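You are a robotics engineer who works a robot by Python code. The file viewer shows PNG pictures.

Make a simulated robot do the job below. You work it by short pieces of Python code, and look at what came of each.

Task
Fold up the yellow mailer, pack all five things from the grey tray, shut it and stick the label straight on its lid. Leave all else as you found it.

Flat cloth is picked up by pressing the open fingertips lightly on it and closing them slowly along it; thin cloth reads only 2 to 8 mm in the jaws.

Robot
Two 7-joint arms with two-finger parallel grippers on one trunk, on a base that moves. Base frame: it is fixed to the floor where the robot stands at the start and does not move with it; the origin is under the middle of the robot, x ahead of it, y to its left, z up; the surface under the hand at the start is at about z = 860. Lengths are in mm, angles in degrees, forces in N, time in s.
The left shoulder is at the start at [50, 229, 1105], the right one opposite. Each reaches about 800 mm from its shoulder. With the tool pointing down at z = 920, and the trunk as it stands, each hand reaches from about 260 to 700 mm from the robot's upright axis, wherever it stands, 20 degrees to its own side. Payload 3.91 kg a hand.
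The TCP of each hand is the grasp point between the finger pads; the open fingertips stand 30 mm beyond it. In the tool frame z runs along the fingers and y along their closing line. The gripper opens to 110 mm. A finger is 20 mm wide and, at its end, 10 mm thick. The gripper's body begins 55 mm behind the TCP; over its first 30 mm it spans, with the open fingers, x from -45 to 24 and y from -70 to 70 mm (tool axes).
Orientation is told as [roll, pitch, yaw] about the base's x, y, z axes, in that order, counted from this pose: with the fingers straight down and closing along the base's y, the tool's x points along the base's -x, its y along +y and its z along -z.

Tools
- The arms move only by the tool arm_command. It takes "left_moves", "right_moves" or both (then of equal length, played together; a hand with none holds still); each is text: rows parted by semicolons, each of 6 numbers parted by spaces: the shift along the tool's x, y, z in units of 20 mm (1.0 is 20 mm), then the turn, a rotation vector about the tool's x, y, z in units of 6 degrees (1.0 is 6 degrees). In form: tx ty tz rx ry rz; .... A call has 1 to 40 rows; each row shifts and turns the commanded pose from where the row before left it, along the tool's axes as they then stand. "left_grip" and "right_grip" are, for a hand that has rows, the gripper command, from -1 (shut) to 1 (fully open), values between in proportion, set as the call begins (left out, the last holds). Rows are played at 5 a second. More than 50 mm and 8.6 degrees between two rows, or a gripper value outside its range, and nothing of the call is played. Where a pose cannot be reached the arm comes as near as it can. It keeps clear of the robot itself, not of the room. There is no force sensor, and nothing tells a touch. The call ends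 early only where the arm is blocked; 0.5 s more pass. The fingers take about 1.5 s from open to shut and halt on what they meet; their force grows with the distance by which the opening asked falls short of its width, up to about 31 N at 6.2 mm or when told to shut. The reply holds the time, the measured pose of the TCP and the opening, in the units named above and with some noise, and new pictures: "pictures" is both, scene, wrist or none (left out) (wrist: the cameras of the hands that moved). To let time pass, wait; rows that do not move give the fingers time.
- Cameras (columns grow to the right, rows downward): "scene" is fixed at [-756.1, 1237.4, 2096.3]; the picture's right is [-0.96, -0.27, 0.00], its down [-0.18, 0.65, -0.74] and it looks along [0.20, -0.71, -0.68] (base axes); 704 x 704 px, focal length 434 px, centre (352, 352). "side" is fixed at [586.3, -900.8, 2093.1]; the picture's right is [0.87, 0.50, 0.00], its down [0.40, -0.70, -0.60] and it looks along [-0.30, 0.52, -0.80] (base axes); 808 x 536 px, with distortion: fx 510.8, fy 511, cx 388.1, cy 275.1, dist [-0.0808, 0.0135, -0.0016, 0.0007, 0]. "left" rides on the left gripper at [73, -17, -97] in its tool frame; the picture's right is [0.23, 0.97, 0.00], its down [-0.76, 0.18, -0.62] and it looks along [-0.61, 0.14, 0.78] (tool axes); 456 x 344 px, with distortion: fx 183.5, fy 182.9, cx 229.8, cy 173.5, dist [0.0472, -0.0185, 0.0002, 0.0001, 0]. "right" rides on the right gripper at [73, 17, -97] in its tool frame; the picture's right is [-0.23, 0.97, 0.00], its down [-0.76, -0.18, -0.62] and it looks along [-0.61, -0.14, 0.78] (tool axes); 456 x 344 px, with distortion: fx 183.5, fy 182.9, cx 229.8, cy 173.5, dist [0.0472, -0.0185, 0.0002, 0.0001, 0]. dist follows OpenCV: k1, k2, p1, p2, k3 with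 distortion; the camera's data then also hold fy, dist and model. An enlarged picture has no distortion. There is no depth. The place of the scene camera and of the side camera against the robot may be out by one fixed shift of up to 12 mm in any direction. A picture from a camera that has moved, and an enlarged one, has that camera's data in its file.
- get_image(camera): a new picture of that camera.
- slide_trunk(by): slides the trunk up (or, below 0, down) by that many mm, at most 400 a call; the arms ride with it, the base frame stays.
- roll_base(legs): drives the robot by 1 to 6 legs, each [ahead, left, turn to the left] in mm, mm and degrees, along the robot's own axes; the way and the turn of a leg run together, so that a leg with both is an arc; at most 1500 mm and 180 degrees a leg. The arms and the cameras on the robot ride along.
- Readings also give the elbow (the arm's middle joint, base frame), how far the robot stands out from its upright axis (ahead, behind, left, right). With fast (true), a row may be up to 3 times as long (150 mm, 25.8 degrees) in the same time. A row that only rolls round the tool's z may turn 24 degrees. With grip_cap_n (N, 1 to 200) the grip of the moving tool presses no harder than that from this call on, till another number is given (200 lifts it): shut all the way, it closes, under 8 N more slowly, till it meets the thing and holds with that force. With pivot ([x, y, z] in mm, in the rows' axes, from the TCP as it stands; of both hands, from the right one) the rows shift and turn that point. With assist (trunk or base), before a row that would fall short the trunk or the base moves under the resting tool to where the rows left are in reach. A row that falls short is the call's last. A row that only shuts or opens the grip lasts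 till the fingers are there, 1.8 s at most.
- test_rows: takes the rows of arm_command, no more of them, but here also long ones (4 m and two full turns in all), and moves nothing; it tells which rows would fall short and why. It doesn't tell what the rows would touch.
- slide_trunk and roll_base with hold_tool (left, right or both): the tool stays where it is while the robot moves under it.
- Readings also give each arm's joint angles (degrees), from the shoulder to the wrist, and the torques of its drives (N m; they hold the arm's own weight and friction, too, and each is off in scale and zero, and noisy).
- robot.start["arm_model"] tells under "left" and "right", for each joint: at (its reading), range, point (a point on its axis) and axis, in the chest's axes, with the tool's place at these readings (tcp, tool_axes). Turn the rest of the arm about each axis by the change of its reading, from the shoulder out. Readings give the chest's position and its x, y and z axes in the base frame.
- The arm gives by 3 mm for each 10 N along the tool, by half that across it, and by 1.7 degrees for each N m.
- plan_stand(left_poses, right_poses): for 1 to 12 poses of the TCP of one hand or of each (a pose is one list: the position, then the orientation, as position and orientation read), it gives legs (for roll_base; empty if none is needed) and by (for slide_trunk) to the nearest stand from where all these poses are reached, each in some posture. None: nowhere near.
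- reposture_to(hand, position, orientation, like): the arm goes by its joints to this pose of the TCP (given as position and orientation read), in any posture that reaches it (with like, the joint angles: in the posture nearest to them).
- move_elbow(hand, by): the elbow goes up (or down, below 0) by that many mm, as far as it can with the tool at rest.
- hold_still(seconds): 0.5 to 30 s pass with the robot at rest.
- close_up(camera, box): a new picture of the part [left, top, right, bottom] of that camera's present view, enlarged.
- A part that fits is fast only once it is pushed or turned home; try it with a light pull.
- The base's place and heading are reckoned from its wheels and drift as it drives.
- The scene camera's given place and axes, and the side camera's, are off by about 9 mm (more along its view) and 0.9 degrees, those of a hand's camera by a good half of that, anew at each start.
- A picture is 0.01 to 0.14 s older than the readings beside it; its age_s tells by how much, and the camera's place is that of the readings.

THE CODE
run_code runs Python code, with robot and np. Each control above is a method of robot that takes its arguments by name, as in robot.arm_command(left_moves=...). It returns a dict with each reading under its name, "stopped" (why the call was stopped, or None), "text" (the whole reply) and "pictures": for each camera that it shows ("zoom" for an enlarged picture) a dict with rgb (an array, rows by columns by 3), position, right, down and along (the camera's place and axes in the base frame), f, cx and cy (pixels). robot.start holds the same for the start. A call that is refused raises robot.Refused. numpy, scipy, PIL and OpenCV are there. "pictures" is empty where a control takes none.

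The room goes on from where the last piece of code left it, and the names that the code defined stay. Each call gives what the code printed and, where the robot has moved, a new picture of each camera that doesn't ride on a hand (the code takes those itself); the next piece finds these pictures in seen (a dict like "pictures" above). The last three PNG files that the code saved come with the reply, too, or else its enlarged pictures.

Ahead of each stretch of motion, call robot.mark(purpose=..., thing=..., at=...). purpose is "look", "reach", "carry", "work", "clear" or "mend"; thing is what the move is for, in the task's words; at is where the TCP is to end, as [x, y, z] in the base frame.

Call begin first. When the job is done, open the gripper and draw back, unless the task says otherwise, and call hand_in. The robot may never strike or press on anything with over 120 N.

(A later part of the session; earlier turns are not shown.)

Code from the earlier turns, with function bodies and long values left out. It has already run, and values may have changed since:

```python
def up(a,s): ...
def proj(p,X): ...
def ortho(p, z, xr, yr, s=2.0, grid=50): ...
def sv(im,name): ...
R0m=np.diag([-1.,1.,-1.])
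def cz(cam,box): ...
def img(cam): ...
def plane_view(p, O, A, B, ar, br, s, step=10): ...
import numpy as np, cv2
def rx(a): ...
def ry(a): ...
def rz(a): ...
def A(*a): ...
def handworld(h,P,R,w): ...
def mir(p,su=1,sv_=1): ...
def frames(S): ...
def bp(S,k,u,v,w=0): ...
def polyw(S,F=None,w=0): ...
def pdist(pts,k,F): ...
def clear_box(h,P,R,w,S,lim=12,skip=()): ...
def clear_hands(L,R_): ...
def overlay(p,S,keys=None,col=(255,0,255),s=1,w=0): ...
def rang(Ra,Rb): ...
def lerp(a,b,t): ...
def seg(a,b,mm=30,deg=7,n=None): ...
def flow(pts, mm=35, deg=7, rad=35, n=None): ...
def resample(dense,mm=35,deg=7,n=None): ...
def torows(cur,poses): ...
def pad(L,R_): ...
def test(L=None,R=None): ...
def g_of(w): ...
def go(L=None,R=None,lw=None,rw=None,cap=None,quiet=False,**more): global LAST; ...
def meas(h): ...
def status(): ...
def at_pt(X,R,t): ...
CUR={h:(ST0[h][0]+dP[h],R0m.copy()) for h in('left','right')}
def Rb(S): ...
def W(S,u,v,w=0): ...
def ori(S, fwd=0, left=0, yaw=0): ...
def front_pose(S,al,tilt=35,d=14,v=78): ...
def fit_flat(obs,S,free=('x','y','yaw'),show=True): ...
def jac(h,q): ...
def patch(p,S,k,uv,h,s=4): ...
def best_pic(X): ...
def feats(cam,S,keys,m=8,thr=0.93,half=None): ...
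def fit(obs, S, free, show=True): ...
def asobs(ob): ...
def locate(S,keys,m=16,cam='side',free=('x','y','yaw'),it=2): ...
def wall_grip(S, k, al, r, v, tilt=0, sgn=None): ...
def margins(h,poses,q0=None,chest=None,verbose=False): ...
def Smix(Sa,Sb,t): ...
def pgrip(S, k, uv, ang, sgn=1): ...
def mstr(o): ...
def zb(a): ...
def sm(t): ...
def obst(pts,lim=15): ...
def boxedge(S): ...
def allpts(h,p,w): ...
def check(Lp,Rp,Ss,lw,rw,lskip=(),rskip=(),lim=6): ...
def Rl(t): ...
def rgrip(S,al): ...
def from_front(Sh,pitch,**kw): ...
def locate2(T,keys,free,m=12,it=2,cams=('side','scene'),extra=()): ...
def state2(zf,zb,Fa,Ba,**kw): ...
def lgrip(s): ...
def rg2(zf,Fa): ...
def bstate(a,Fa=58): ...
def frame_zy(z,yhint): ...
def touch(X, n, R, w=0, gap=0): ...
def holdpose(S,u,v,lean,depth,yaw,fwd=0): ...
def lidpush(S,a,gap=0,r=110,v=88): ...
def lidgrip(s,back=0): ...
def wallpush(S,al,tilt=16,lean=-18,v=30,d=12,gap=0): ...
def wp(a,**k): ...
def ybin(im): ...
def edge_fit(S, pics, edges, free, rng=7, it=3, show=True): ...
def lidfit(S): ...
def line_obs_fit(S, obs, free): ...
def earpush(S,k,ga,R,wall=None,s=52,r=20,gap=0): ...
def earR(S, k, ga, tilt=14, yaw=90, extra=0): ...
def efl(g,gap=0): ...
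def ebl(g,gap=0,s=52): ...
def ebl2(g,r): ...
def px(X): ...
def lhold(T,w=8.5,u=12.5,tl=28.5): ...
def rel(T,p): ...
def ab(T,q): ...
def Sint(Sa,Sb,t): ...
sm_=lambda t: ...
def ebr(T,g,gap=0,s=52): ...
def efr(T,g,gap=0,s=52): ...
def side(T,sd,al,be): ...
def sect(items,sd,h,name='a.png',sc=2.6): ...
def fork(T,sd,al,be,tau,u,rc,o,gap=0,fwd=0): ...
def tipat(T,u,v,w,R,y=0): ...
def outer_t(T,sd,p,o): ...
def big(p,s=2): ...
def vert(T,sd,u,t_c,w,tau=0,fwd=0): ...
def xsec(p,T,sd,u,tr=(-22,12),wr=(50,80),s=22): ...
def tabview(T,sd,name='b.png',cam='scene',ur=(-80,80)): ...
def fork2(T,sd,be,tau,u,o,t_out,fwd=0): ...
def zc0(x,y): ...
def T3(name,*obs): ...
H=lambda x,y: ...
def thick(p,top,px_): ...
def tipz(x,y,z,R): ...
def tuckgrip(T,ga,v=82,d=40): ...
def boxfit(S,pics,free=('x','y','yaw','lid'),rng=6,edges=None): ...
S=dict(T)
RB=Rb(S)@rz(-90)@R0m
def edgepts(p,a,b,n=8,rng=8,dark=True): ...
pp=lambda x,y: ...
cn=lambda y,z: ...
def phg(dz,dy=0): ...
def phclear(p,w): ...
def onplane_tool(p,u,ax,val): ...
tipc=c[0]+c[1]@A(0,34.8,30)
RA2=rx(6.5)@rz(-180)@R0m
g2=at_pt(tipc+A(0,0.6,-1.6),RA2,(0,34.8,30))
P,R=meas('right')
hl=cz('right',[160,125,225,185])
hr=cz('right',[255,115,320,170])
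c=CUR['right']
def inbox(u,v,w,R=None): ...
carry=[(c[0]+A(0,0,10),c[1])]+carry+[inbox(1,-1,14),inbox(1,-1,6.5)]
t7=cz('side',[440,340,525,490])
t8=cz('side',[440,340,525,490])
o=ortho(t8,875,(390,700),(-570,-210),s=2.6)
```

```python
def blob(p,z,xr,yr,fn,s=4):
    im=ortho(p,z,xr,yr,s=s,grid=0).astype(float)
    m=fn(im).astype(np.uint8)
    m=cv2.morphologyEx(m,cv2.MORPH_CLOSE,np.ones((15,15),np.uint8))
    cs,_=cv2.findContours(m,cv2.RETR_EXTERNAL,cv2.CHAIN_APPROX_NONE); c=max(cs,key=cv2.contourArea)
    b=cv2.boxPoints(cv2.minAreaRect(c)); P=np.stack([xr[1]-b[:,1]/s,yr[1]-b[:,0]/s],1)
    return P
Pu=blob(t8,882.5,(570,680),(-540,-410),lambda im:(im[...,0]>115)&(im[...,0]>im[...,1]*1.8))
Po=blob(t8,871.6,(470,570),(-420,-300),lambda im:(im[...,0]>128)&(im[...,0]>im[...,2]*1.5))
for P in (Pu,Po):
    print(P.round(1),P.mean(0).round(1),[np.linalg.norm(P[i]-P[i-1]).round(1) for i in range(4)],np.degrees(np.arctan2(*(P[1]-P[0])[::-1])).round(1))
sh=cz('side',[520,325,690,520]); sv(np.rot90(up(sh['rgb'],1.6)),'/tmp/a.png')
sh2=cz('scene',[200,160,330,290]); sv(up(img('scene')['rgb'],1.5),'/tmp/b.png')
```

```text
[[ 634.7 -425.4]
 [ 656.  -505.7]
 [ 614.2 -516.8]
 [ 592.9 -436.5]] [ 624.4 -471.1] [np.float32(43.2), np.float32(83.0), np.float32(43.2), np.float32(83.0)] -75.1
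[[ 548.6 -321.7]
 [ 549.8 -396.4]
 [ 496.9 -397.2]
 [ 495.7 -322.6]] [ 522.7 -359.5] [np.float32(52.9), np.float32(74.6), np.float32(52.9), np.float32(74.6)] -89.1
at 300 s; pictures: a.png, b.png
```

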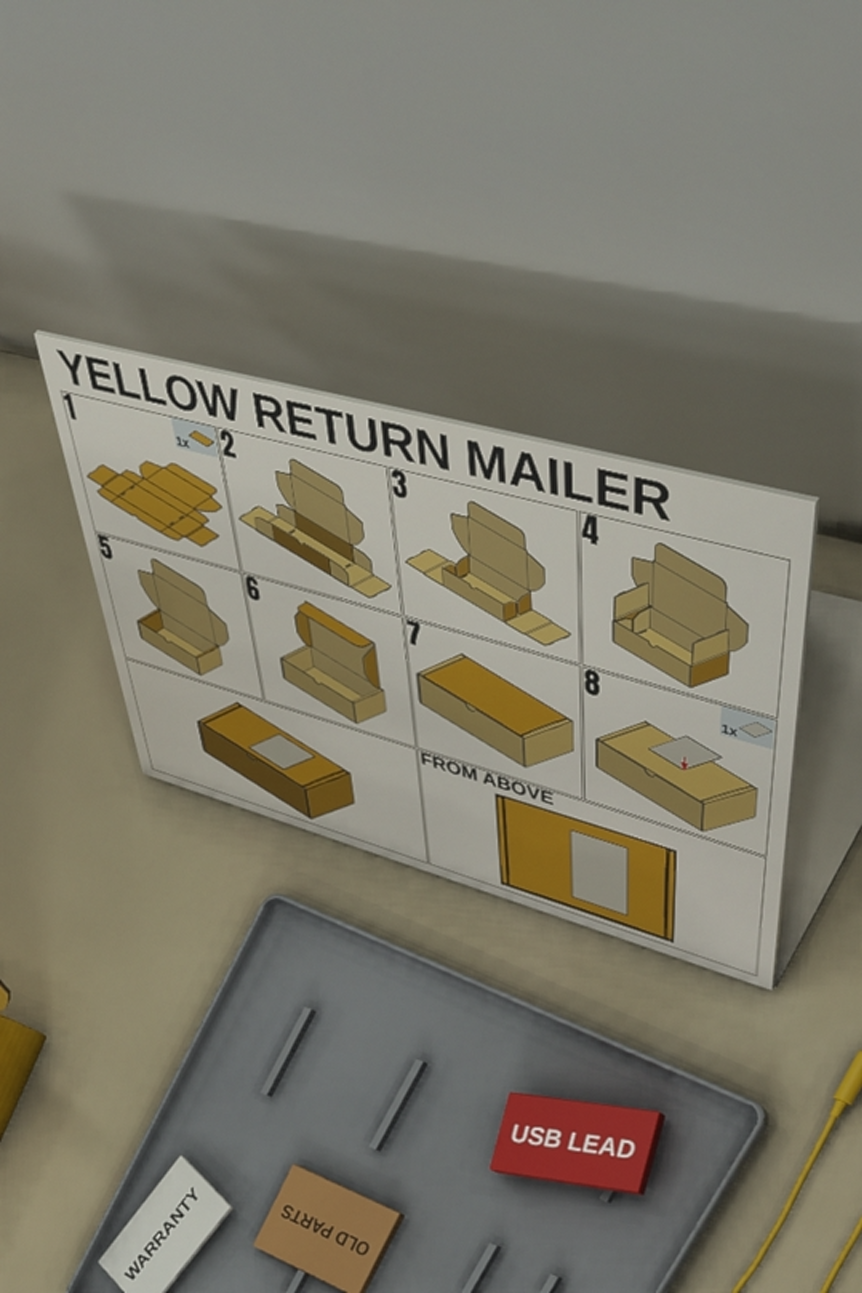

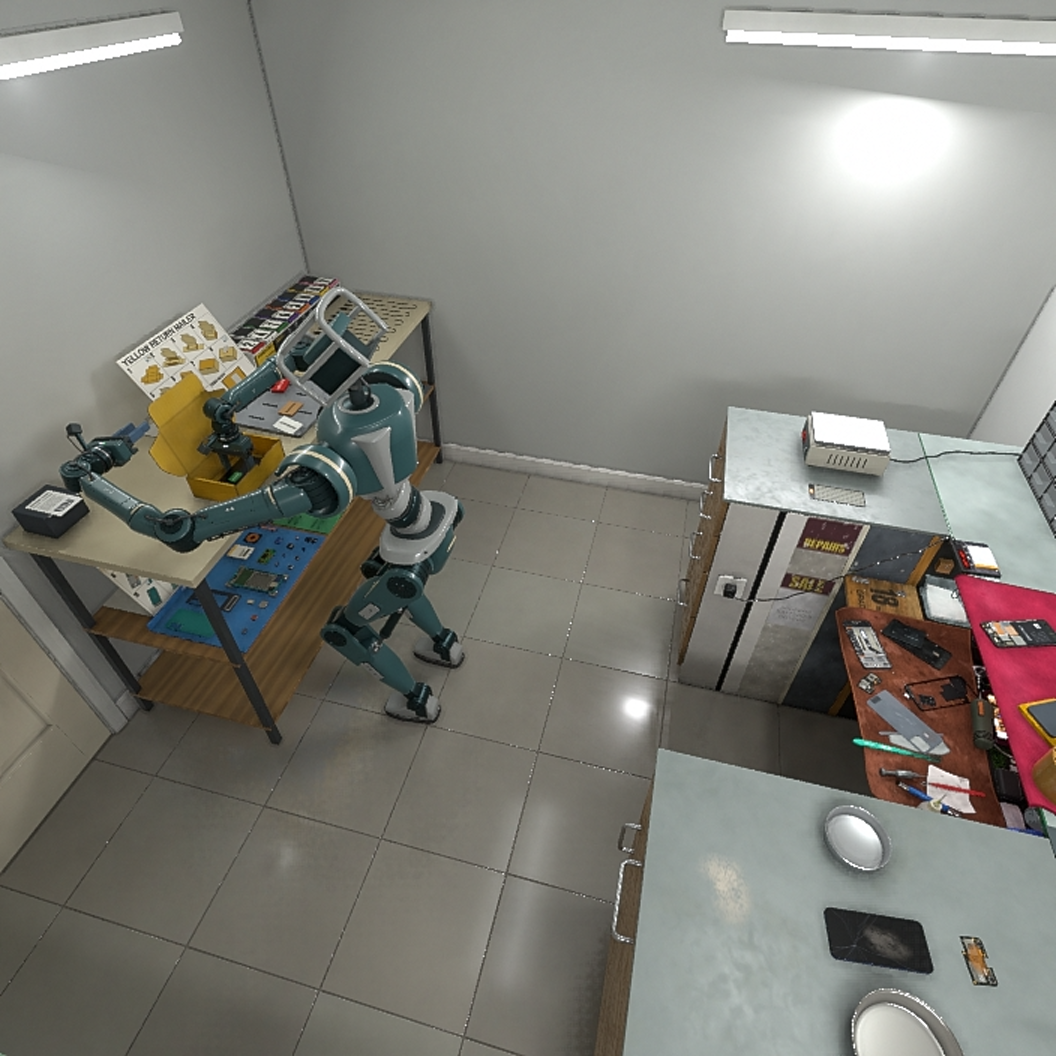

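```python
z1=cz('side',[528,415,600,512]); print(z1['rgb'].shape); sv(np.rot90(up(z1['rgb'],2)),'/tmp/a.png')
z2=cz('side',[550,345,625,440]); sv(np.rot90(up(z2['rgb'],2)),'/tmp/b.png')
```

```text
(539, 808, 3)
at 300 s; pictures: a.png, b.png
```

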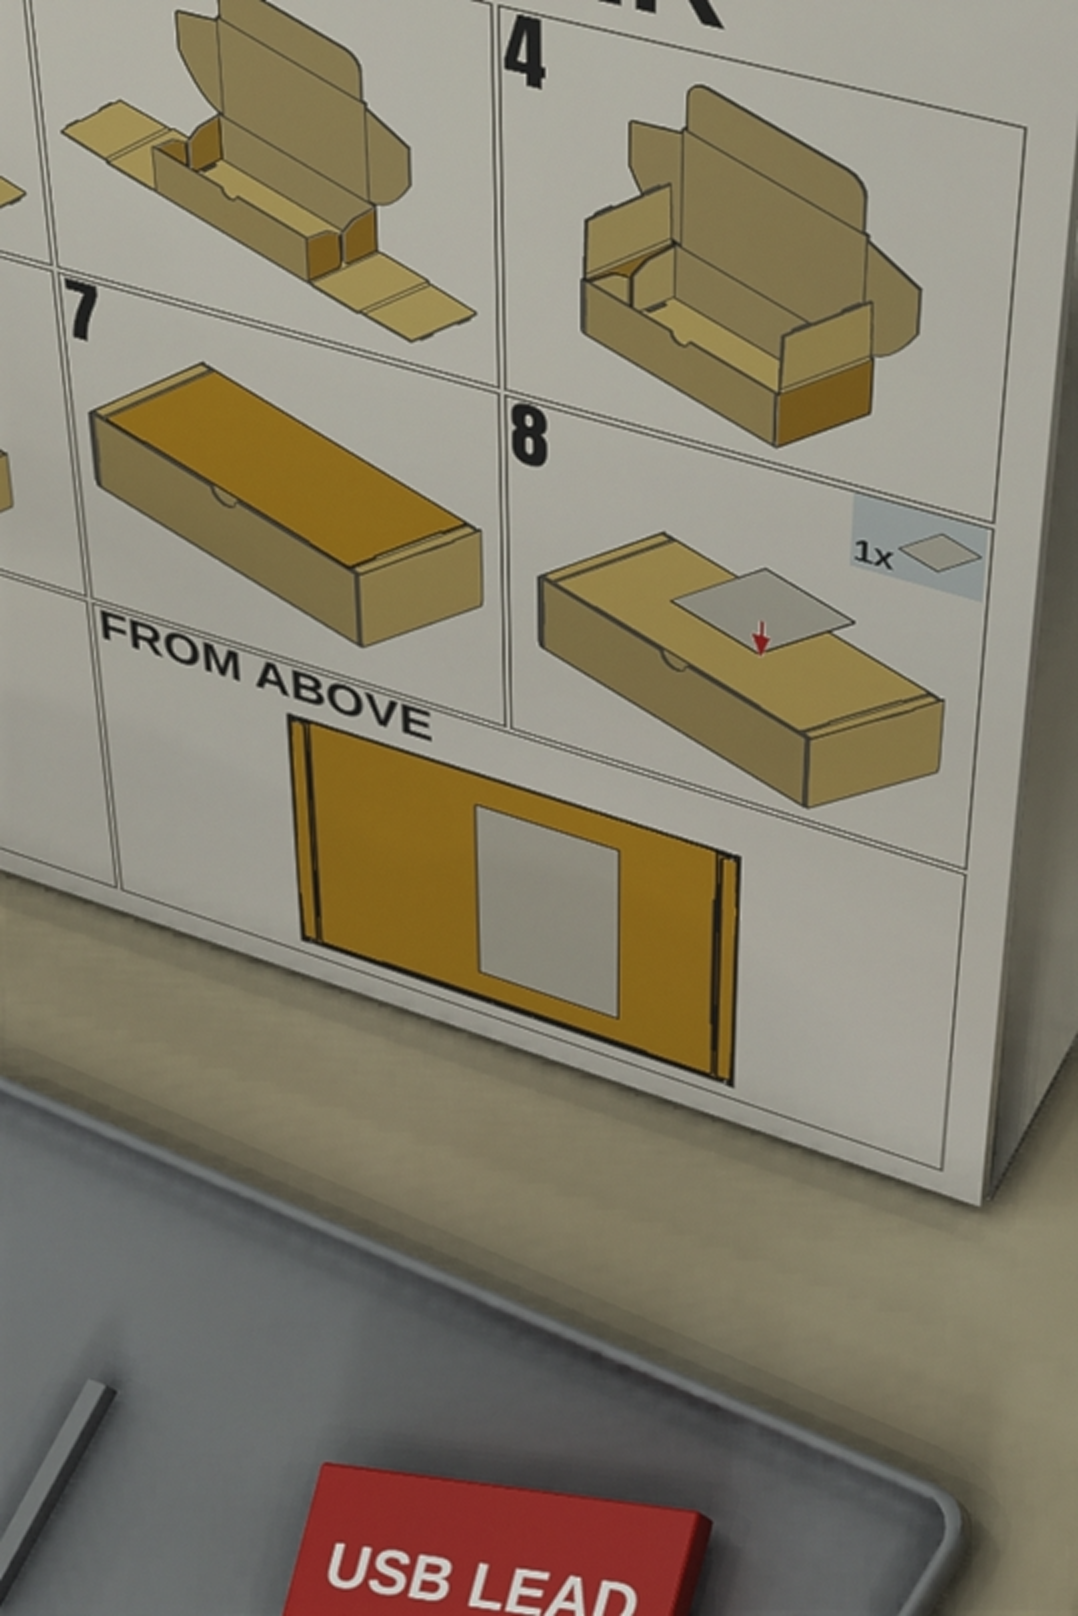

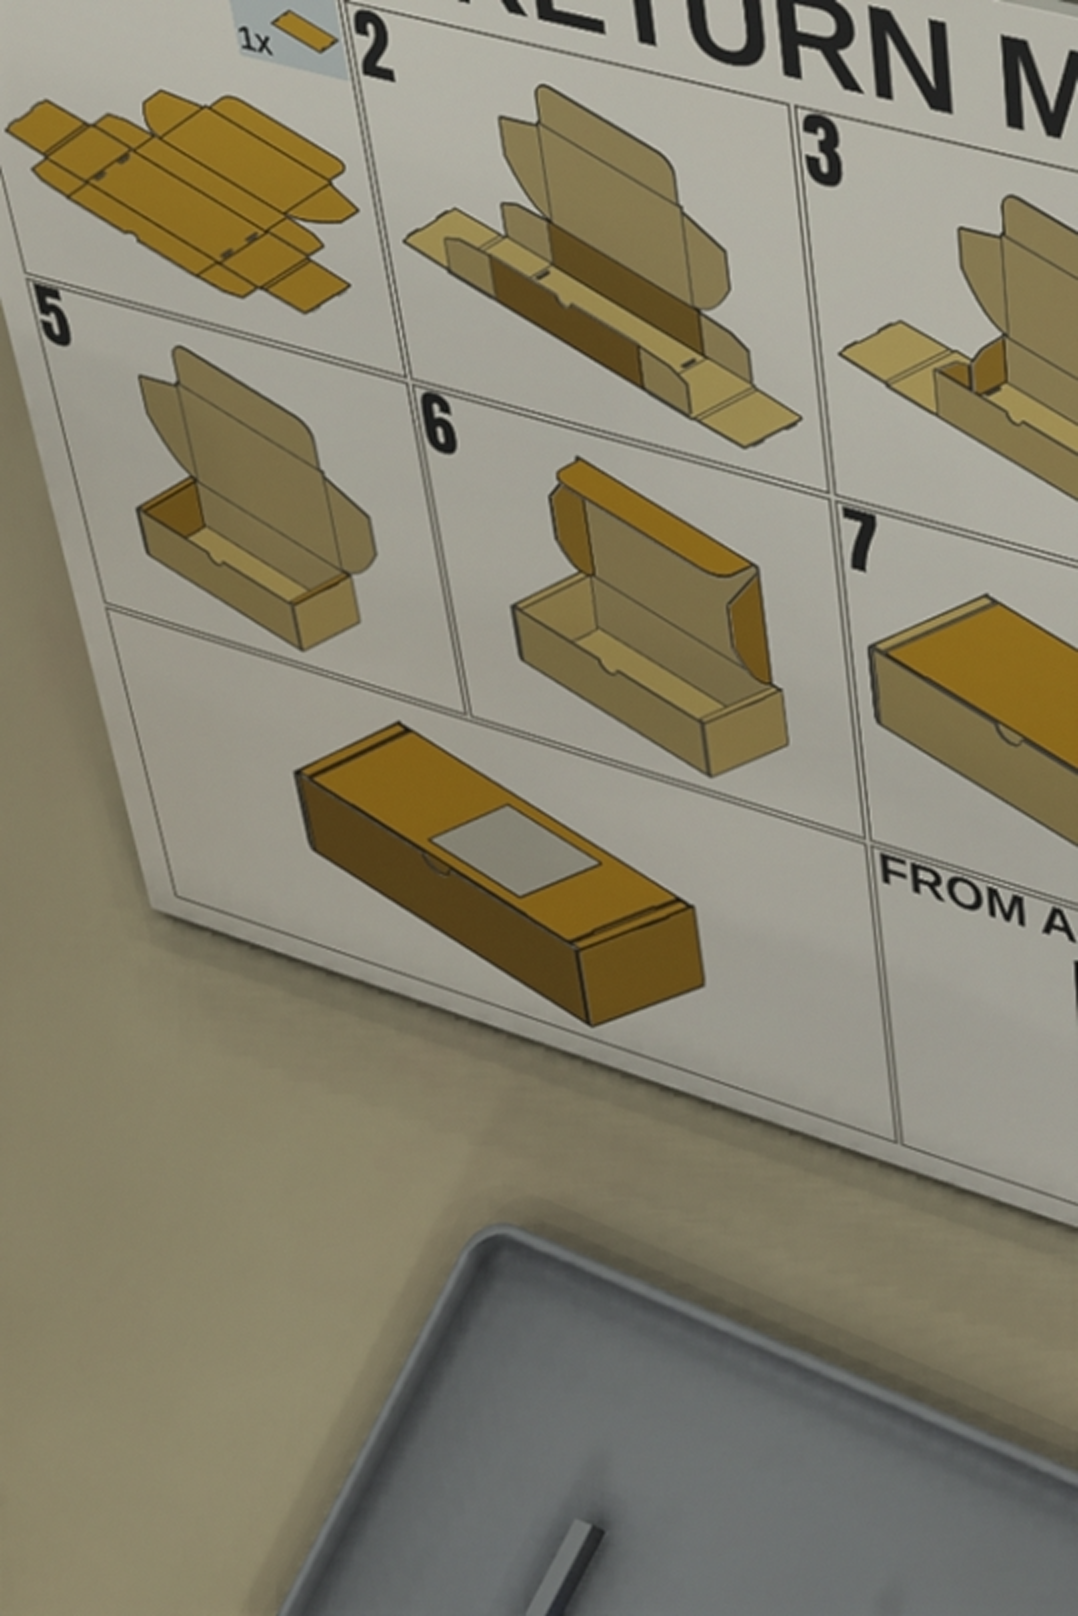

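```python
Hh=cv2.getPerspectiveTransform(np.float32([(289,715),(741,857),(733,1086),(303,940)]),np.float32([(79.5,119.3),(79.5,-119.3),(-79,-119.3),(-79,119.3)]))
q=cv2.perspectiveTransform(np.float32([[(475,805),(619,850),(618,1018),(479,971)]]),Hh)[0]; print(q.round(1),q.mean(0))
```

```text
[[ 58.2  18.6]
 [ 58.7 -57.4]
 [-58.  -57.6]
 [-57.8  18.5]] [  0.27 -19.49]
at 300 s; pictures: none, as the robot has not moved
```

```python
LABV=-19.5
cU=A(624.4,-473.3)
def RU(t,yaw=-75.1): return rz(yaw+90)@rx(-t)@rz(-90)@R0m
for t in (0,8,12,16,20):
    R=RU(t); g=tipz(*cU,875,R); pre=(g[0]+A(0,0,45),R)
    print(t,R[:,2].round(2),mstr(margins('right',[pre,g])))
for t in (12,16,20):
    R=RU(t); g=tipz(*cU,875,R); pre=(g[0]+A(-3,8,45),R)
    pts=[CUR['right'],inbox(0,-5,112),tipz(480,-190,972,RU(t/2,-84)),tipz(590,-420,945,R),pre,g]
    path=flow(pts,mm=40,deg=7,rad=35); print(t,len(path)); test(R=path)
    check(None,path,S,40,84)
```

```text
0 [ 0.  0. -1.] 10/j4:5 9/j4:5 | [  90.   27. -103.    8.  -77.   86. -124.]
8 [ 0.04 -0.13 -0.99] 0/j4:20 0/j4:21 | [  92.   32. -106.   24.  -83.   83. -113.]
12 [ 0.05 -0.2  -0.98] 0/j4:30 0/j4:30 | [  94.   35. -109.   33.  -85.   80. -107.]
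16 [ 0.07 -0.27 -0.96] 0/j6:32 0/j3:34 | [  96.   36. -112.   39.  -88.   78. -102.]
20 [ 0.09 -0.33 -0.94] 0/j3:32 0/j3:31 | [  97.   37. -115.   44.  -91.   77.  -97.]
12 16
every row is in reach
15 [('r', [], [('tray', 0)])]
16 16
every row is in reach
15 [('r', [], [('tray', 0)])]
20 16
every row is in reach
15 [('r', [], [('tray', 0)])]
at 300 s; pictures: scene, side
```

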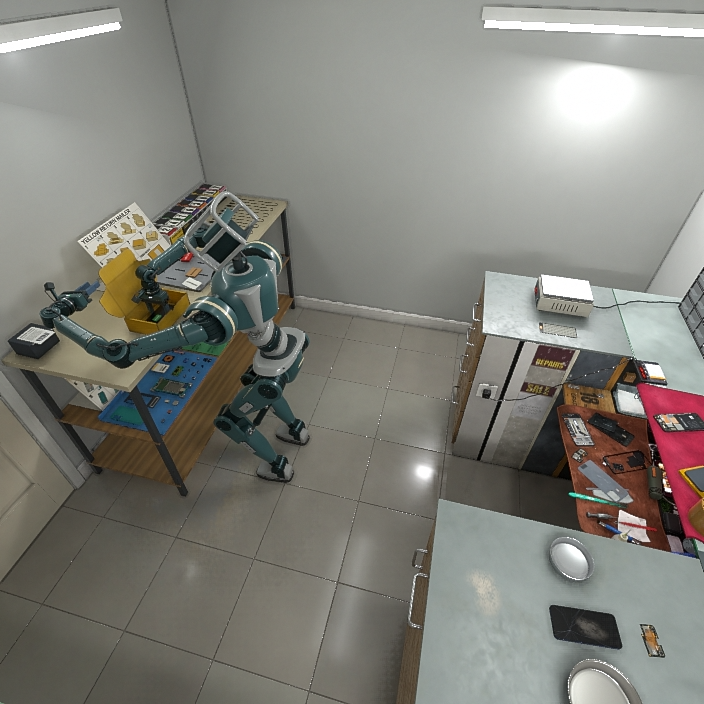

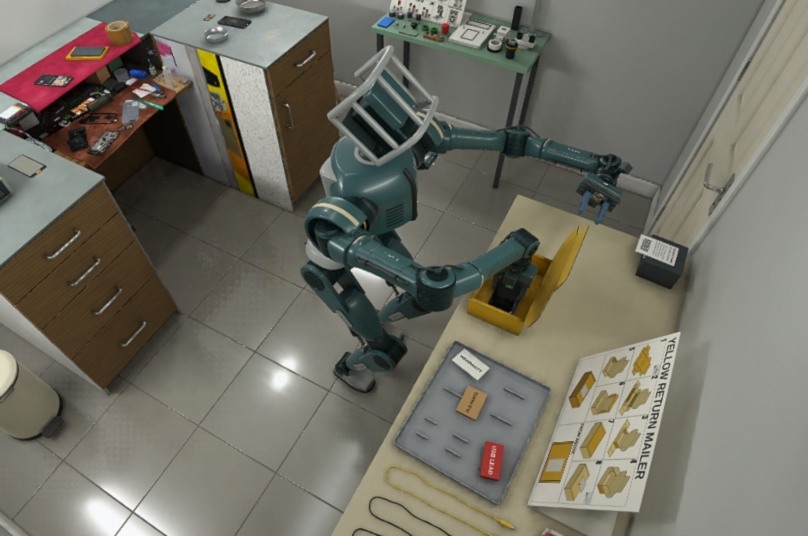

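```python
R=RU(13); gU=tipz(*cU,874,R); pre=(gU[0]+A(-2,6,32),R)
robot.mark(purpose='clear',thing='phone',at=list(map(float,inbox(0,-5,112)[0])))
go(R=[CUR['right']],rw=82,quiet=True)
robot.mark(purpose='reach',thing='USB lead',at=list(map(float,gU[0])))
pts=[CUR['right'],inbox(0,-3,112),tipz(480,-190,972,RU(6,-84)),tipz(595,-425,945,R),pre]
go(R=flow(pts,mm=40,deg=7,rad=35))
p=img('right'); 
im=up(p['rgb'],2.5).copy()
for c in Pu:
    q=proj(p,A(c[0],c[1]-2.3,882.5))*2.5; cv2.circle(im,(int(q[0]),int(q[1])),3,(0,255,0),-1)
sv(im,'/tmp/a.png'); sv(ortho(p,882.5,(560,690),(-540,-400),s=5,grid=10),'/tmp/b.png')
sv(up(cz('side',[455,255,560,345])['rgb'],1.2),'/tmp/c.png')
```

```text
left at [ 594.2  175.4 1116.9] [  90.1   76.3 -178.7] off [0.  1.6 2.1] [-0.   0.1  0. ] w 40.1 q [ 77  38 -58  56 -25  77 -63] tq [17.76, 1.35, 4.43, 3.51, 1.31, -0.21, 0.02]
right at [ 620.4 -461.2  936.1] [ -0.2 -12.9 -74.8] off [-0.3 -0.4  0.9] [0.  0.2 0.3] w 81.7 q [  98   36 -108   36  -88   84 -105] tq [15.0, -1.7, 3.1, -2.05, -0.29, -0.12, 0.08]
t 303.7 chest [0.5, 0.2, 1100.0]
at 304 s; pictures: scene, side, a.png, b.png, c.png
```

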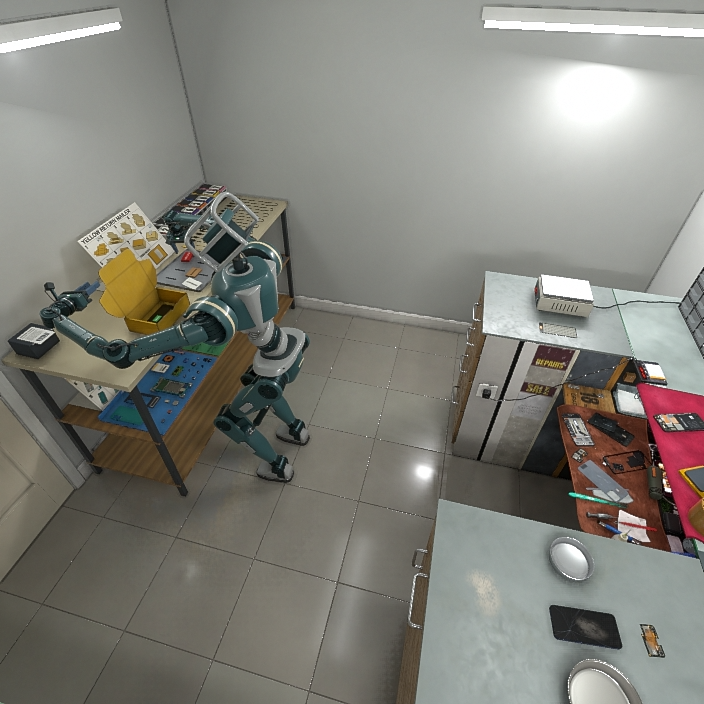

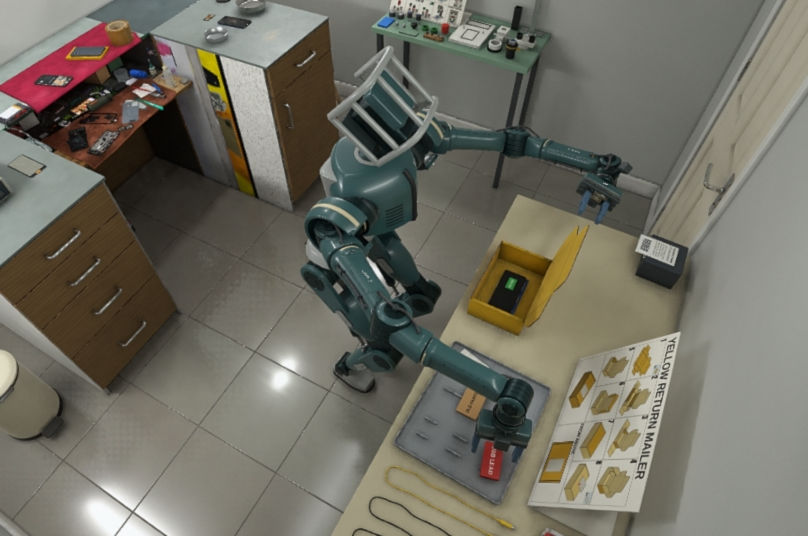

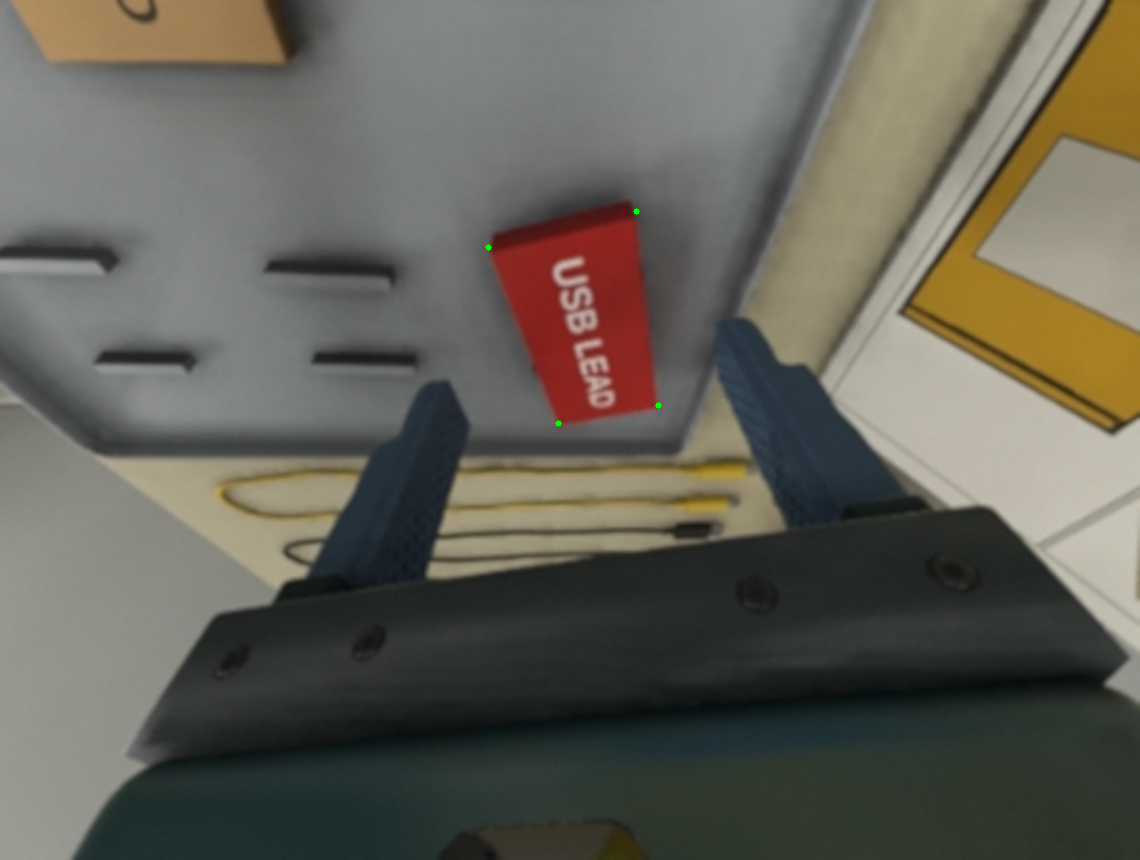

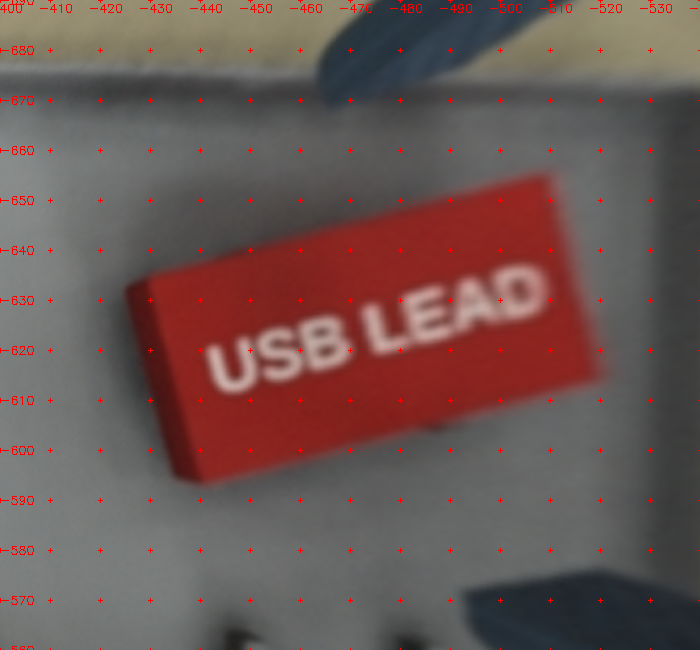

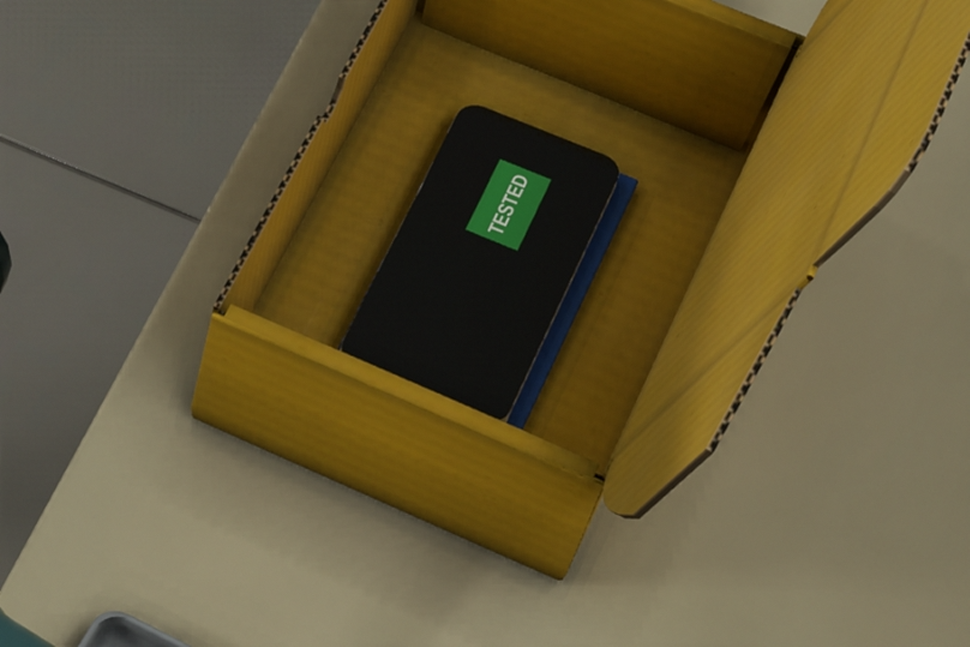

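```python
pb=cz('side',[455,255,560,345]); sv(plane_view(pb,W(S,0,0,15),-Rb(S)[:,1],-Rb(S)[:,0],(-125,125),(-90,90),4,step=20),'/tmp/c.png')
R=RU(13); gU=tipz(624.4,-474.3,873.5,R)
go(R=seg(CUR['right'],gU,mm=17),rw=66,cap=15,quiet=True)
go(R=[gU],rw=0,cap=15)
sv(up(img('right')['rgb'],2),'/tmp/a.png')
```

```text
left at [ 594.5  175.2 1116.7] [  90.1   76.3 -178.7] off [0.3 1.4 1.9] [-0.   0.1  0. ] w 40.1 q [ 77  38 -58  56 -25  77 -63] tq [17.87, 1.58, 4.4, 3.99, 1.28, -0.2, 0.06]
right at [ 623.  -468.9  901.8] [ -0.2 -12.8 -74.9] off [ 0.3 -1.1 -0.9] [0.1 0.2 0.2] w 43.2 q [  94   34 -107   32  -88   81 -107] tq [15.22, -0.37, 3.05, -1.72, -0.25, -0.02, 0.0]
t 305.9 chest [0.8, 0.1, 1100.0]
at 306 s; pictures: scene, side, c.png, a.png
```

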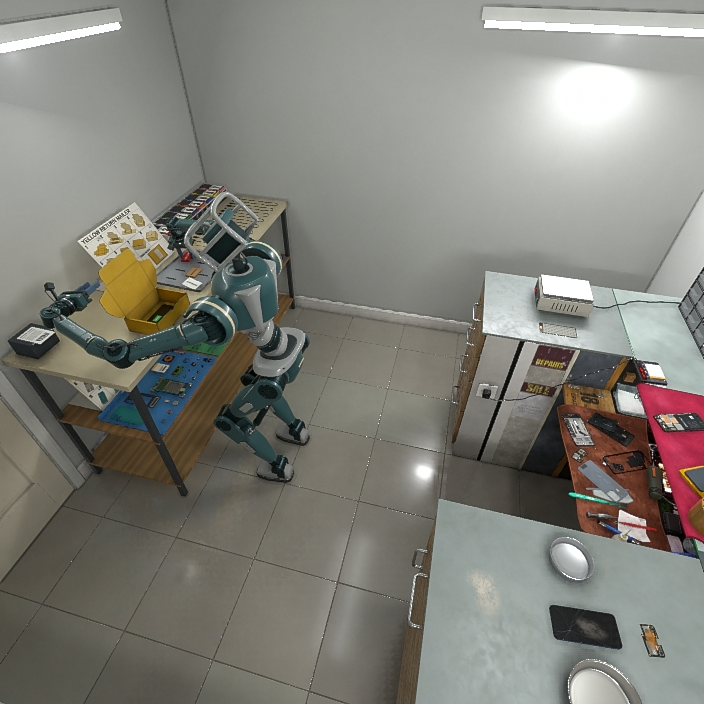

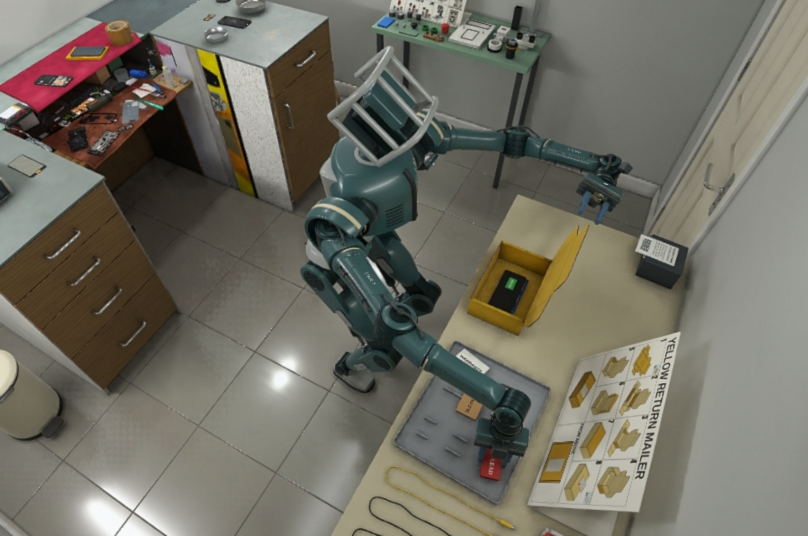

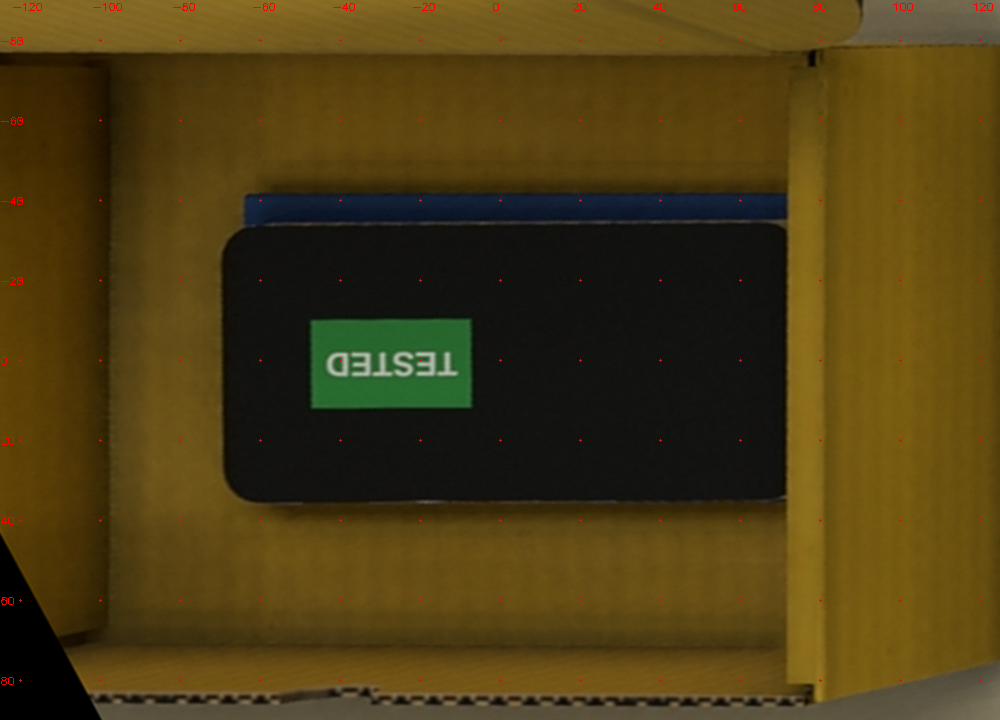

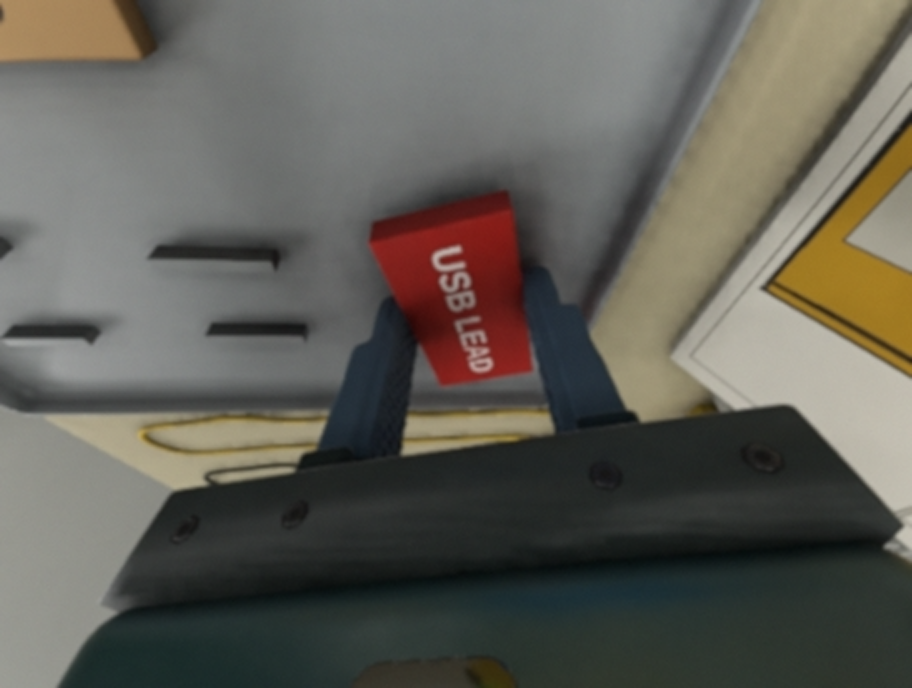

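```python
RP=RU(13,-88.8); pl=inbox(1,38,16,RP)
pts=[CUR['right'],(gU[0]+A(-5,8,55),R),tipz(560,-380,965,R),tipz(476,-190,978,RP),inbox(0,22,116,RP),inbox(1,38,60,RP),inbox(1,38,26,RP)]
path=flow(pts,mm=38,deg=7,rad=35)+seg(inbox(1,38,26,RP),pl,mm=6)
check(None,path,S,40,44); test(R=path)
robot.mark(purpose='carry',thing='USB lead',at=list(map(float,pl[0])))
go(R=path)
sv(up(img('right')['rgb'],2),'/tmp/a.png')
sv(up(cz('side',[455,255,560,345])['rgb'],1.2),'/tmp/c.png')
```

```text
every row is in reach
left at [ 594.   175.2 1117.2] [  90.1   76.4 -178.7] off [-0.2  1.4  2.4] [-0.  0.  0.] w 40.1 q [ 77  38 -58  56 -25  77 -63] tq [17.46, 1.4, 4.33, 3.83, 1.28, -0.18, -0.03]
right at [472.7  42.3 909.8] [ -0.1 -12.8 -88.5] off [-1.2 -1.7  2.5] [0.2 0.1 0.3] w 43.2 q [ 100   -4 -105   69  -80   91  -21] tq [11.69, 1.51, 4.02, -1.81, -0.15, 0.09, -0.04]
t 310.2 chest [0.2, 0.1, 1100.4]
at 310 s; pictures: scene, side, a.png, c.png
```

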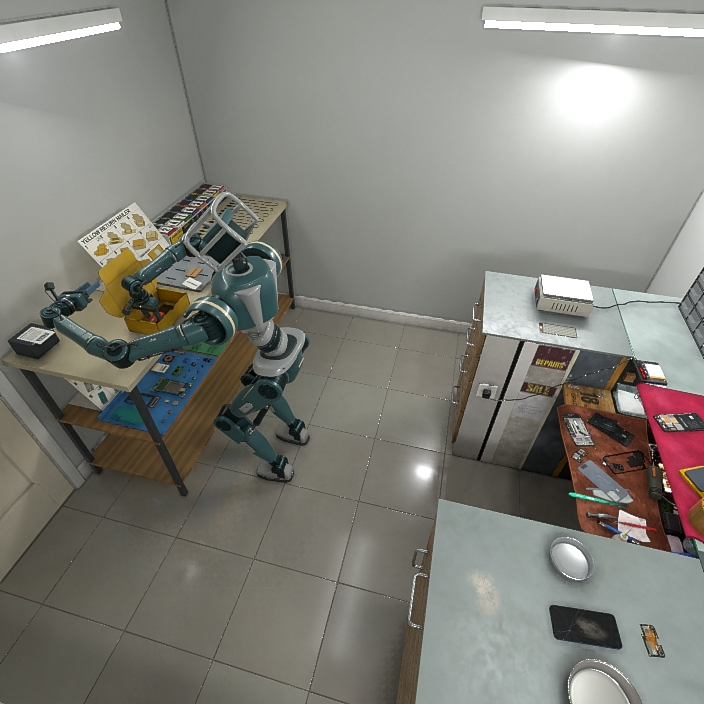

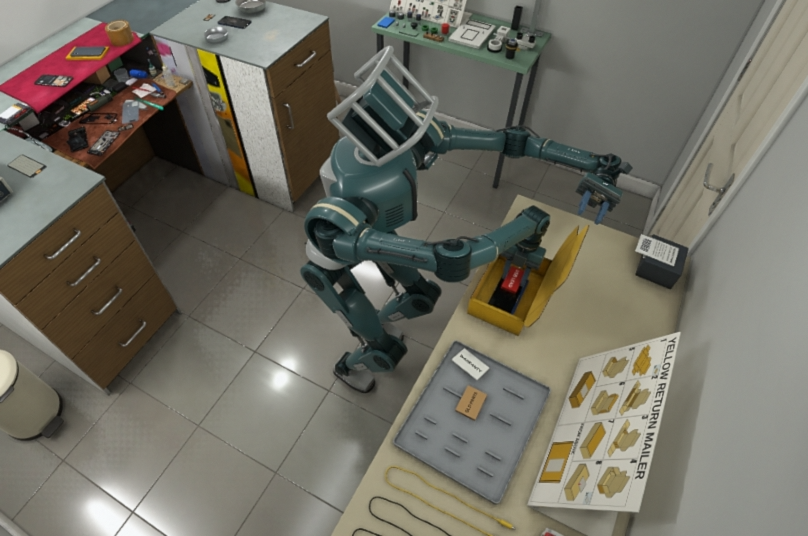

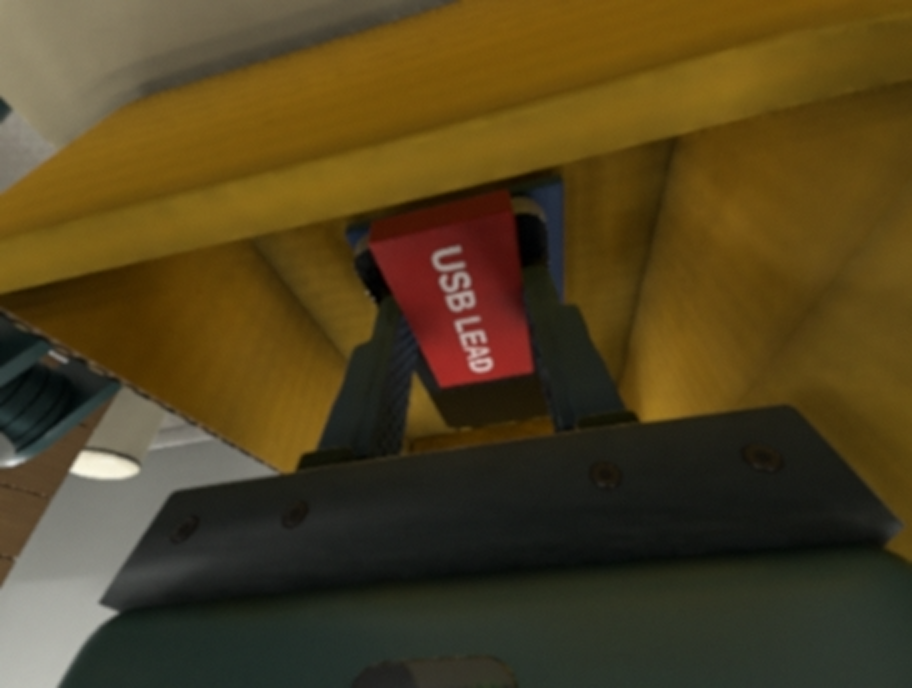

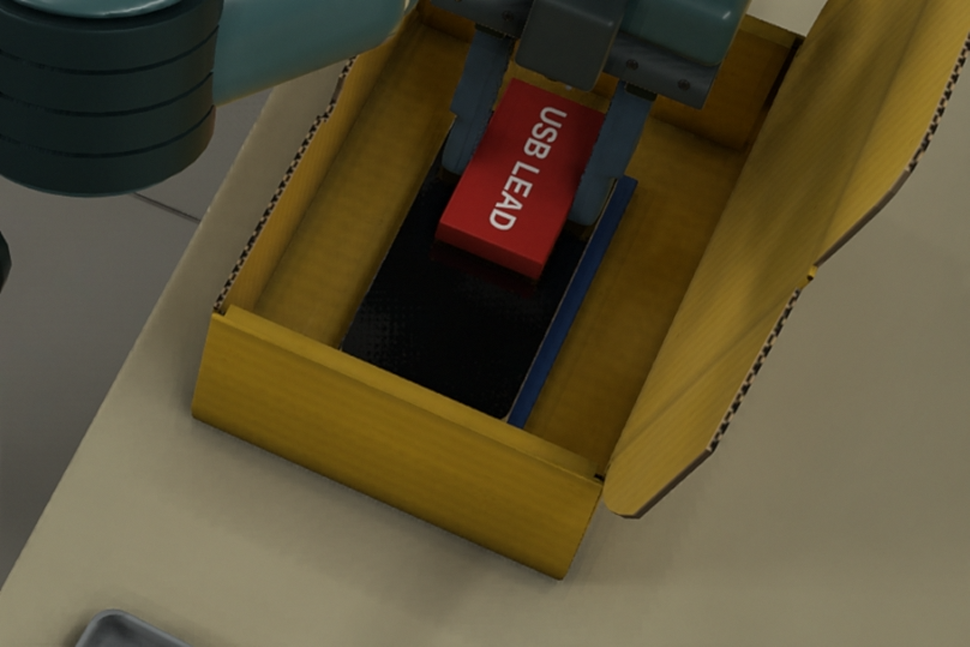

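```python
RO=rz(-89.1)@R0m; gO=tipz(522.7,-342.8,864.5,RO); pre=(gO[0]+A(0,0,30),RO)
robot.mark(purpose='clear',thing='USB lead',at=list(map(float,inbox(0,28,112,RP)[0])))
go(R=[CUR['right']],rw=56,quiet=True)
pts=[CUR['right'],inbox(0,36,112,RU(10,-88.8)),tipz(480,-190,972,RO),tipz(520,-335,945,RO),pre]
path=flow(pts,mm=40,deg=7,rad=35); check(None,path,S,40,76); 
robot.mark(purpose='reach',thing='old parts',at=list(map(float,gO[0])))
go(R=path,rw=76)
p=img('right'); 
sv(up(p['rgb'],2.5),'/tmp/a.png'); sv(ortho(p,871.6,(440,590),(-430,-280),s=5,grid=10),'/tmp/b.png')
sv(up(cz('side',[455,255,560,345])['rgb'],1.2),'/tmp/c.png')
```

```text
12 [('r', [], [('tray', 10)])]
left at [ 594.3  175.2 1116.9] [  90.1   76.3 -178.7] off [0.1 1.4 2.1] [-0.   0.1  0. ] w 40.1 q [ 77  38 -58  56 -25  77 -63] tq [17.76, 1.62, 4.17, 3.42, 1.25, -0.19, -0.01]
right at [ 522.8 -345.2  927.5] [ -0.1   0.1 -88.8] off [ 0.1 -2.4  3. ] [0.1 0.1 0.3] w 76.4 q [ 100   53 -102   82  -84   87  -64] tq [12.47, -1.06, 5.96, -0.83, -0.08, -0.07, 0.08]
t 314.1 chest [-1.1, 0.8, 1103.1]
at 314 s; pictures: scene, side, a.png, b.png, c.png
```

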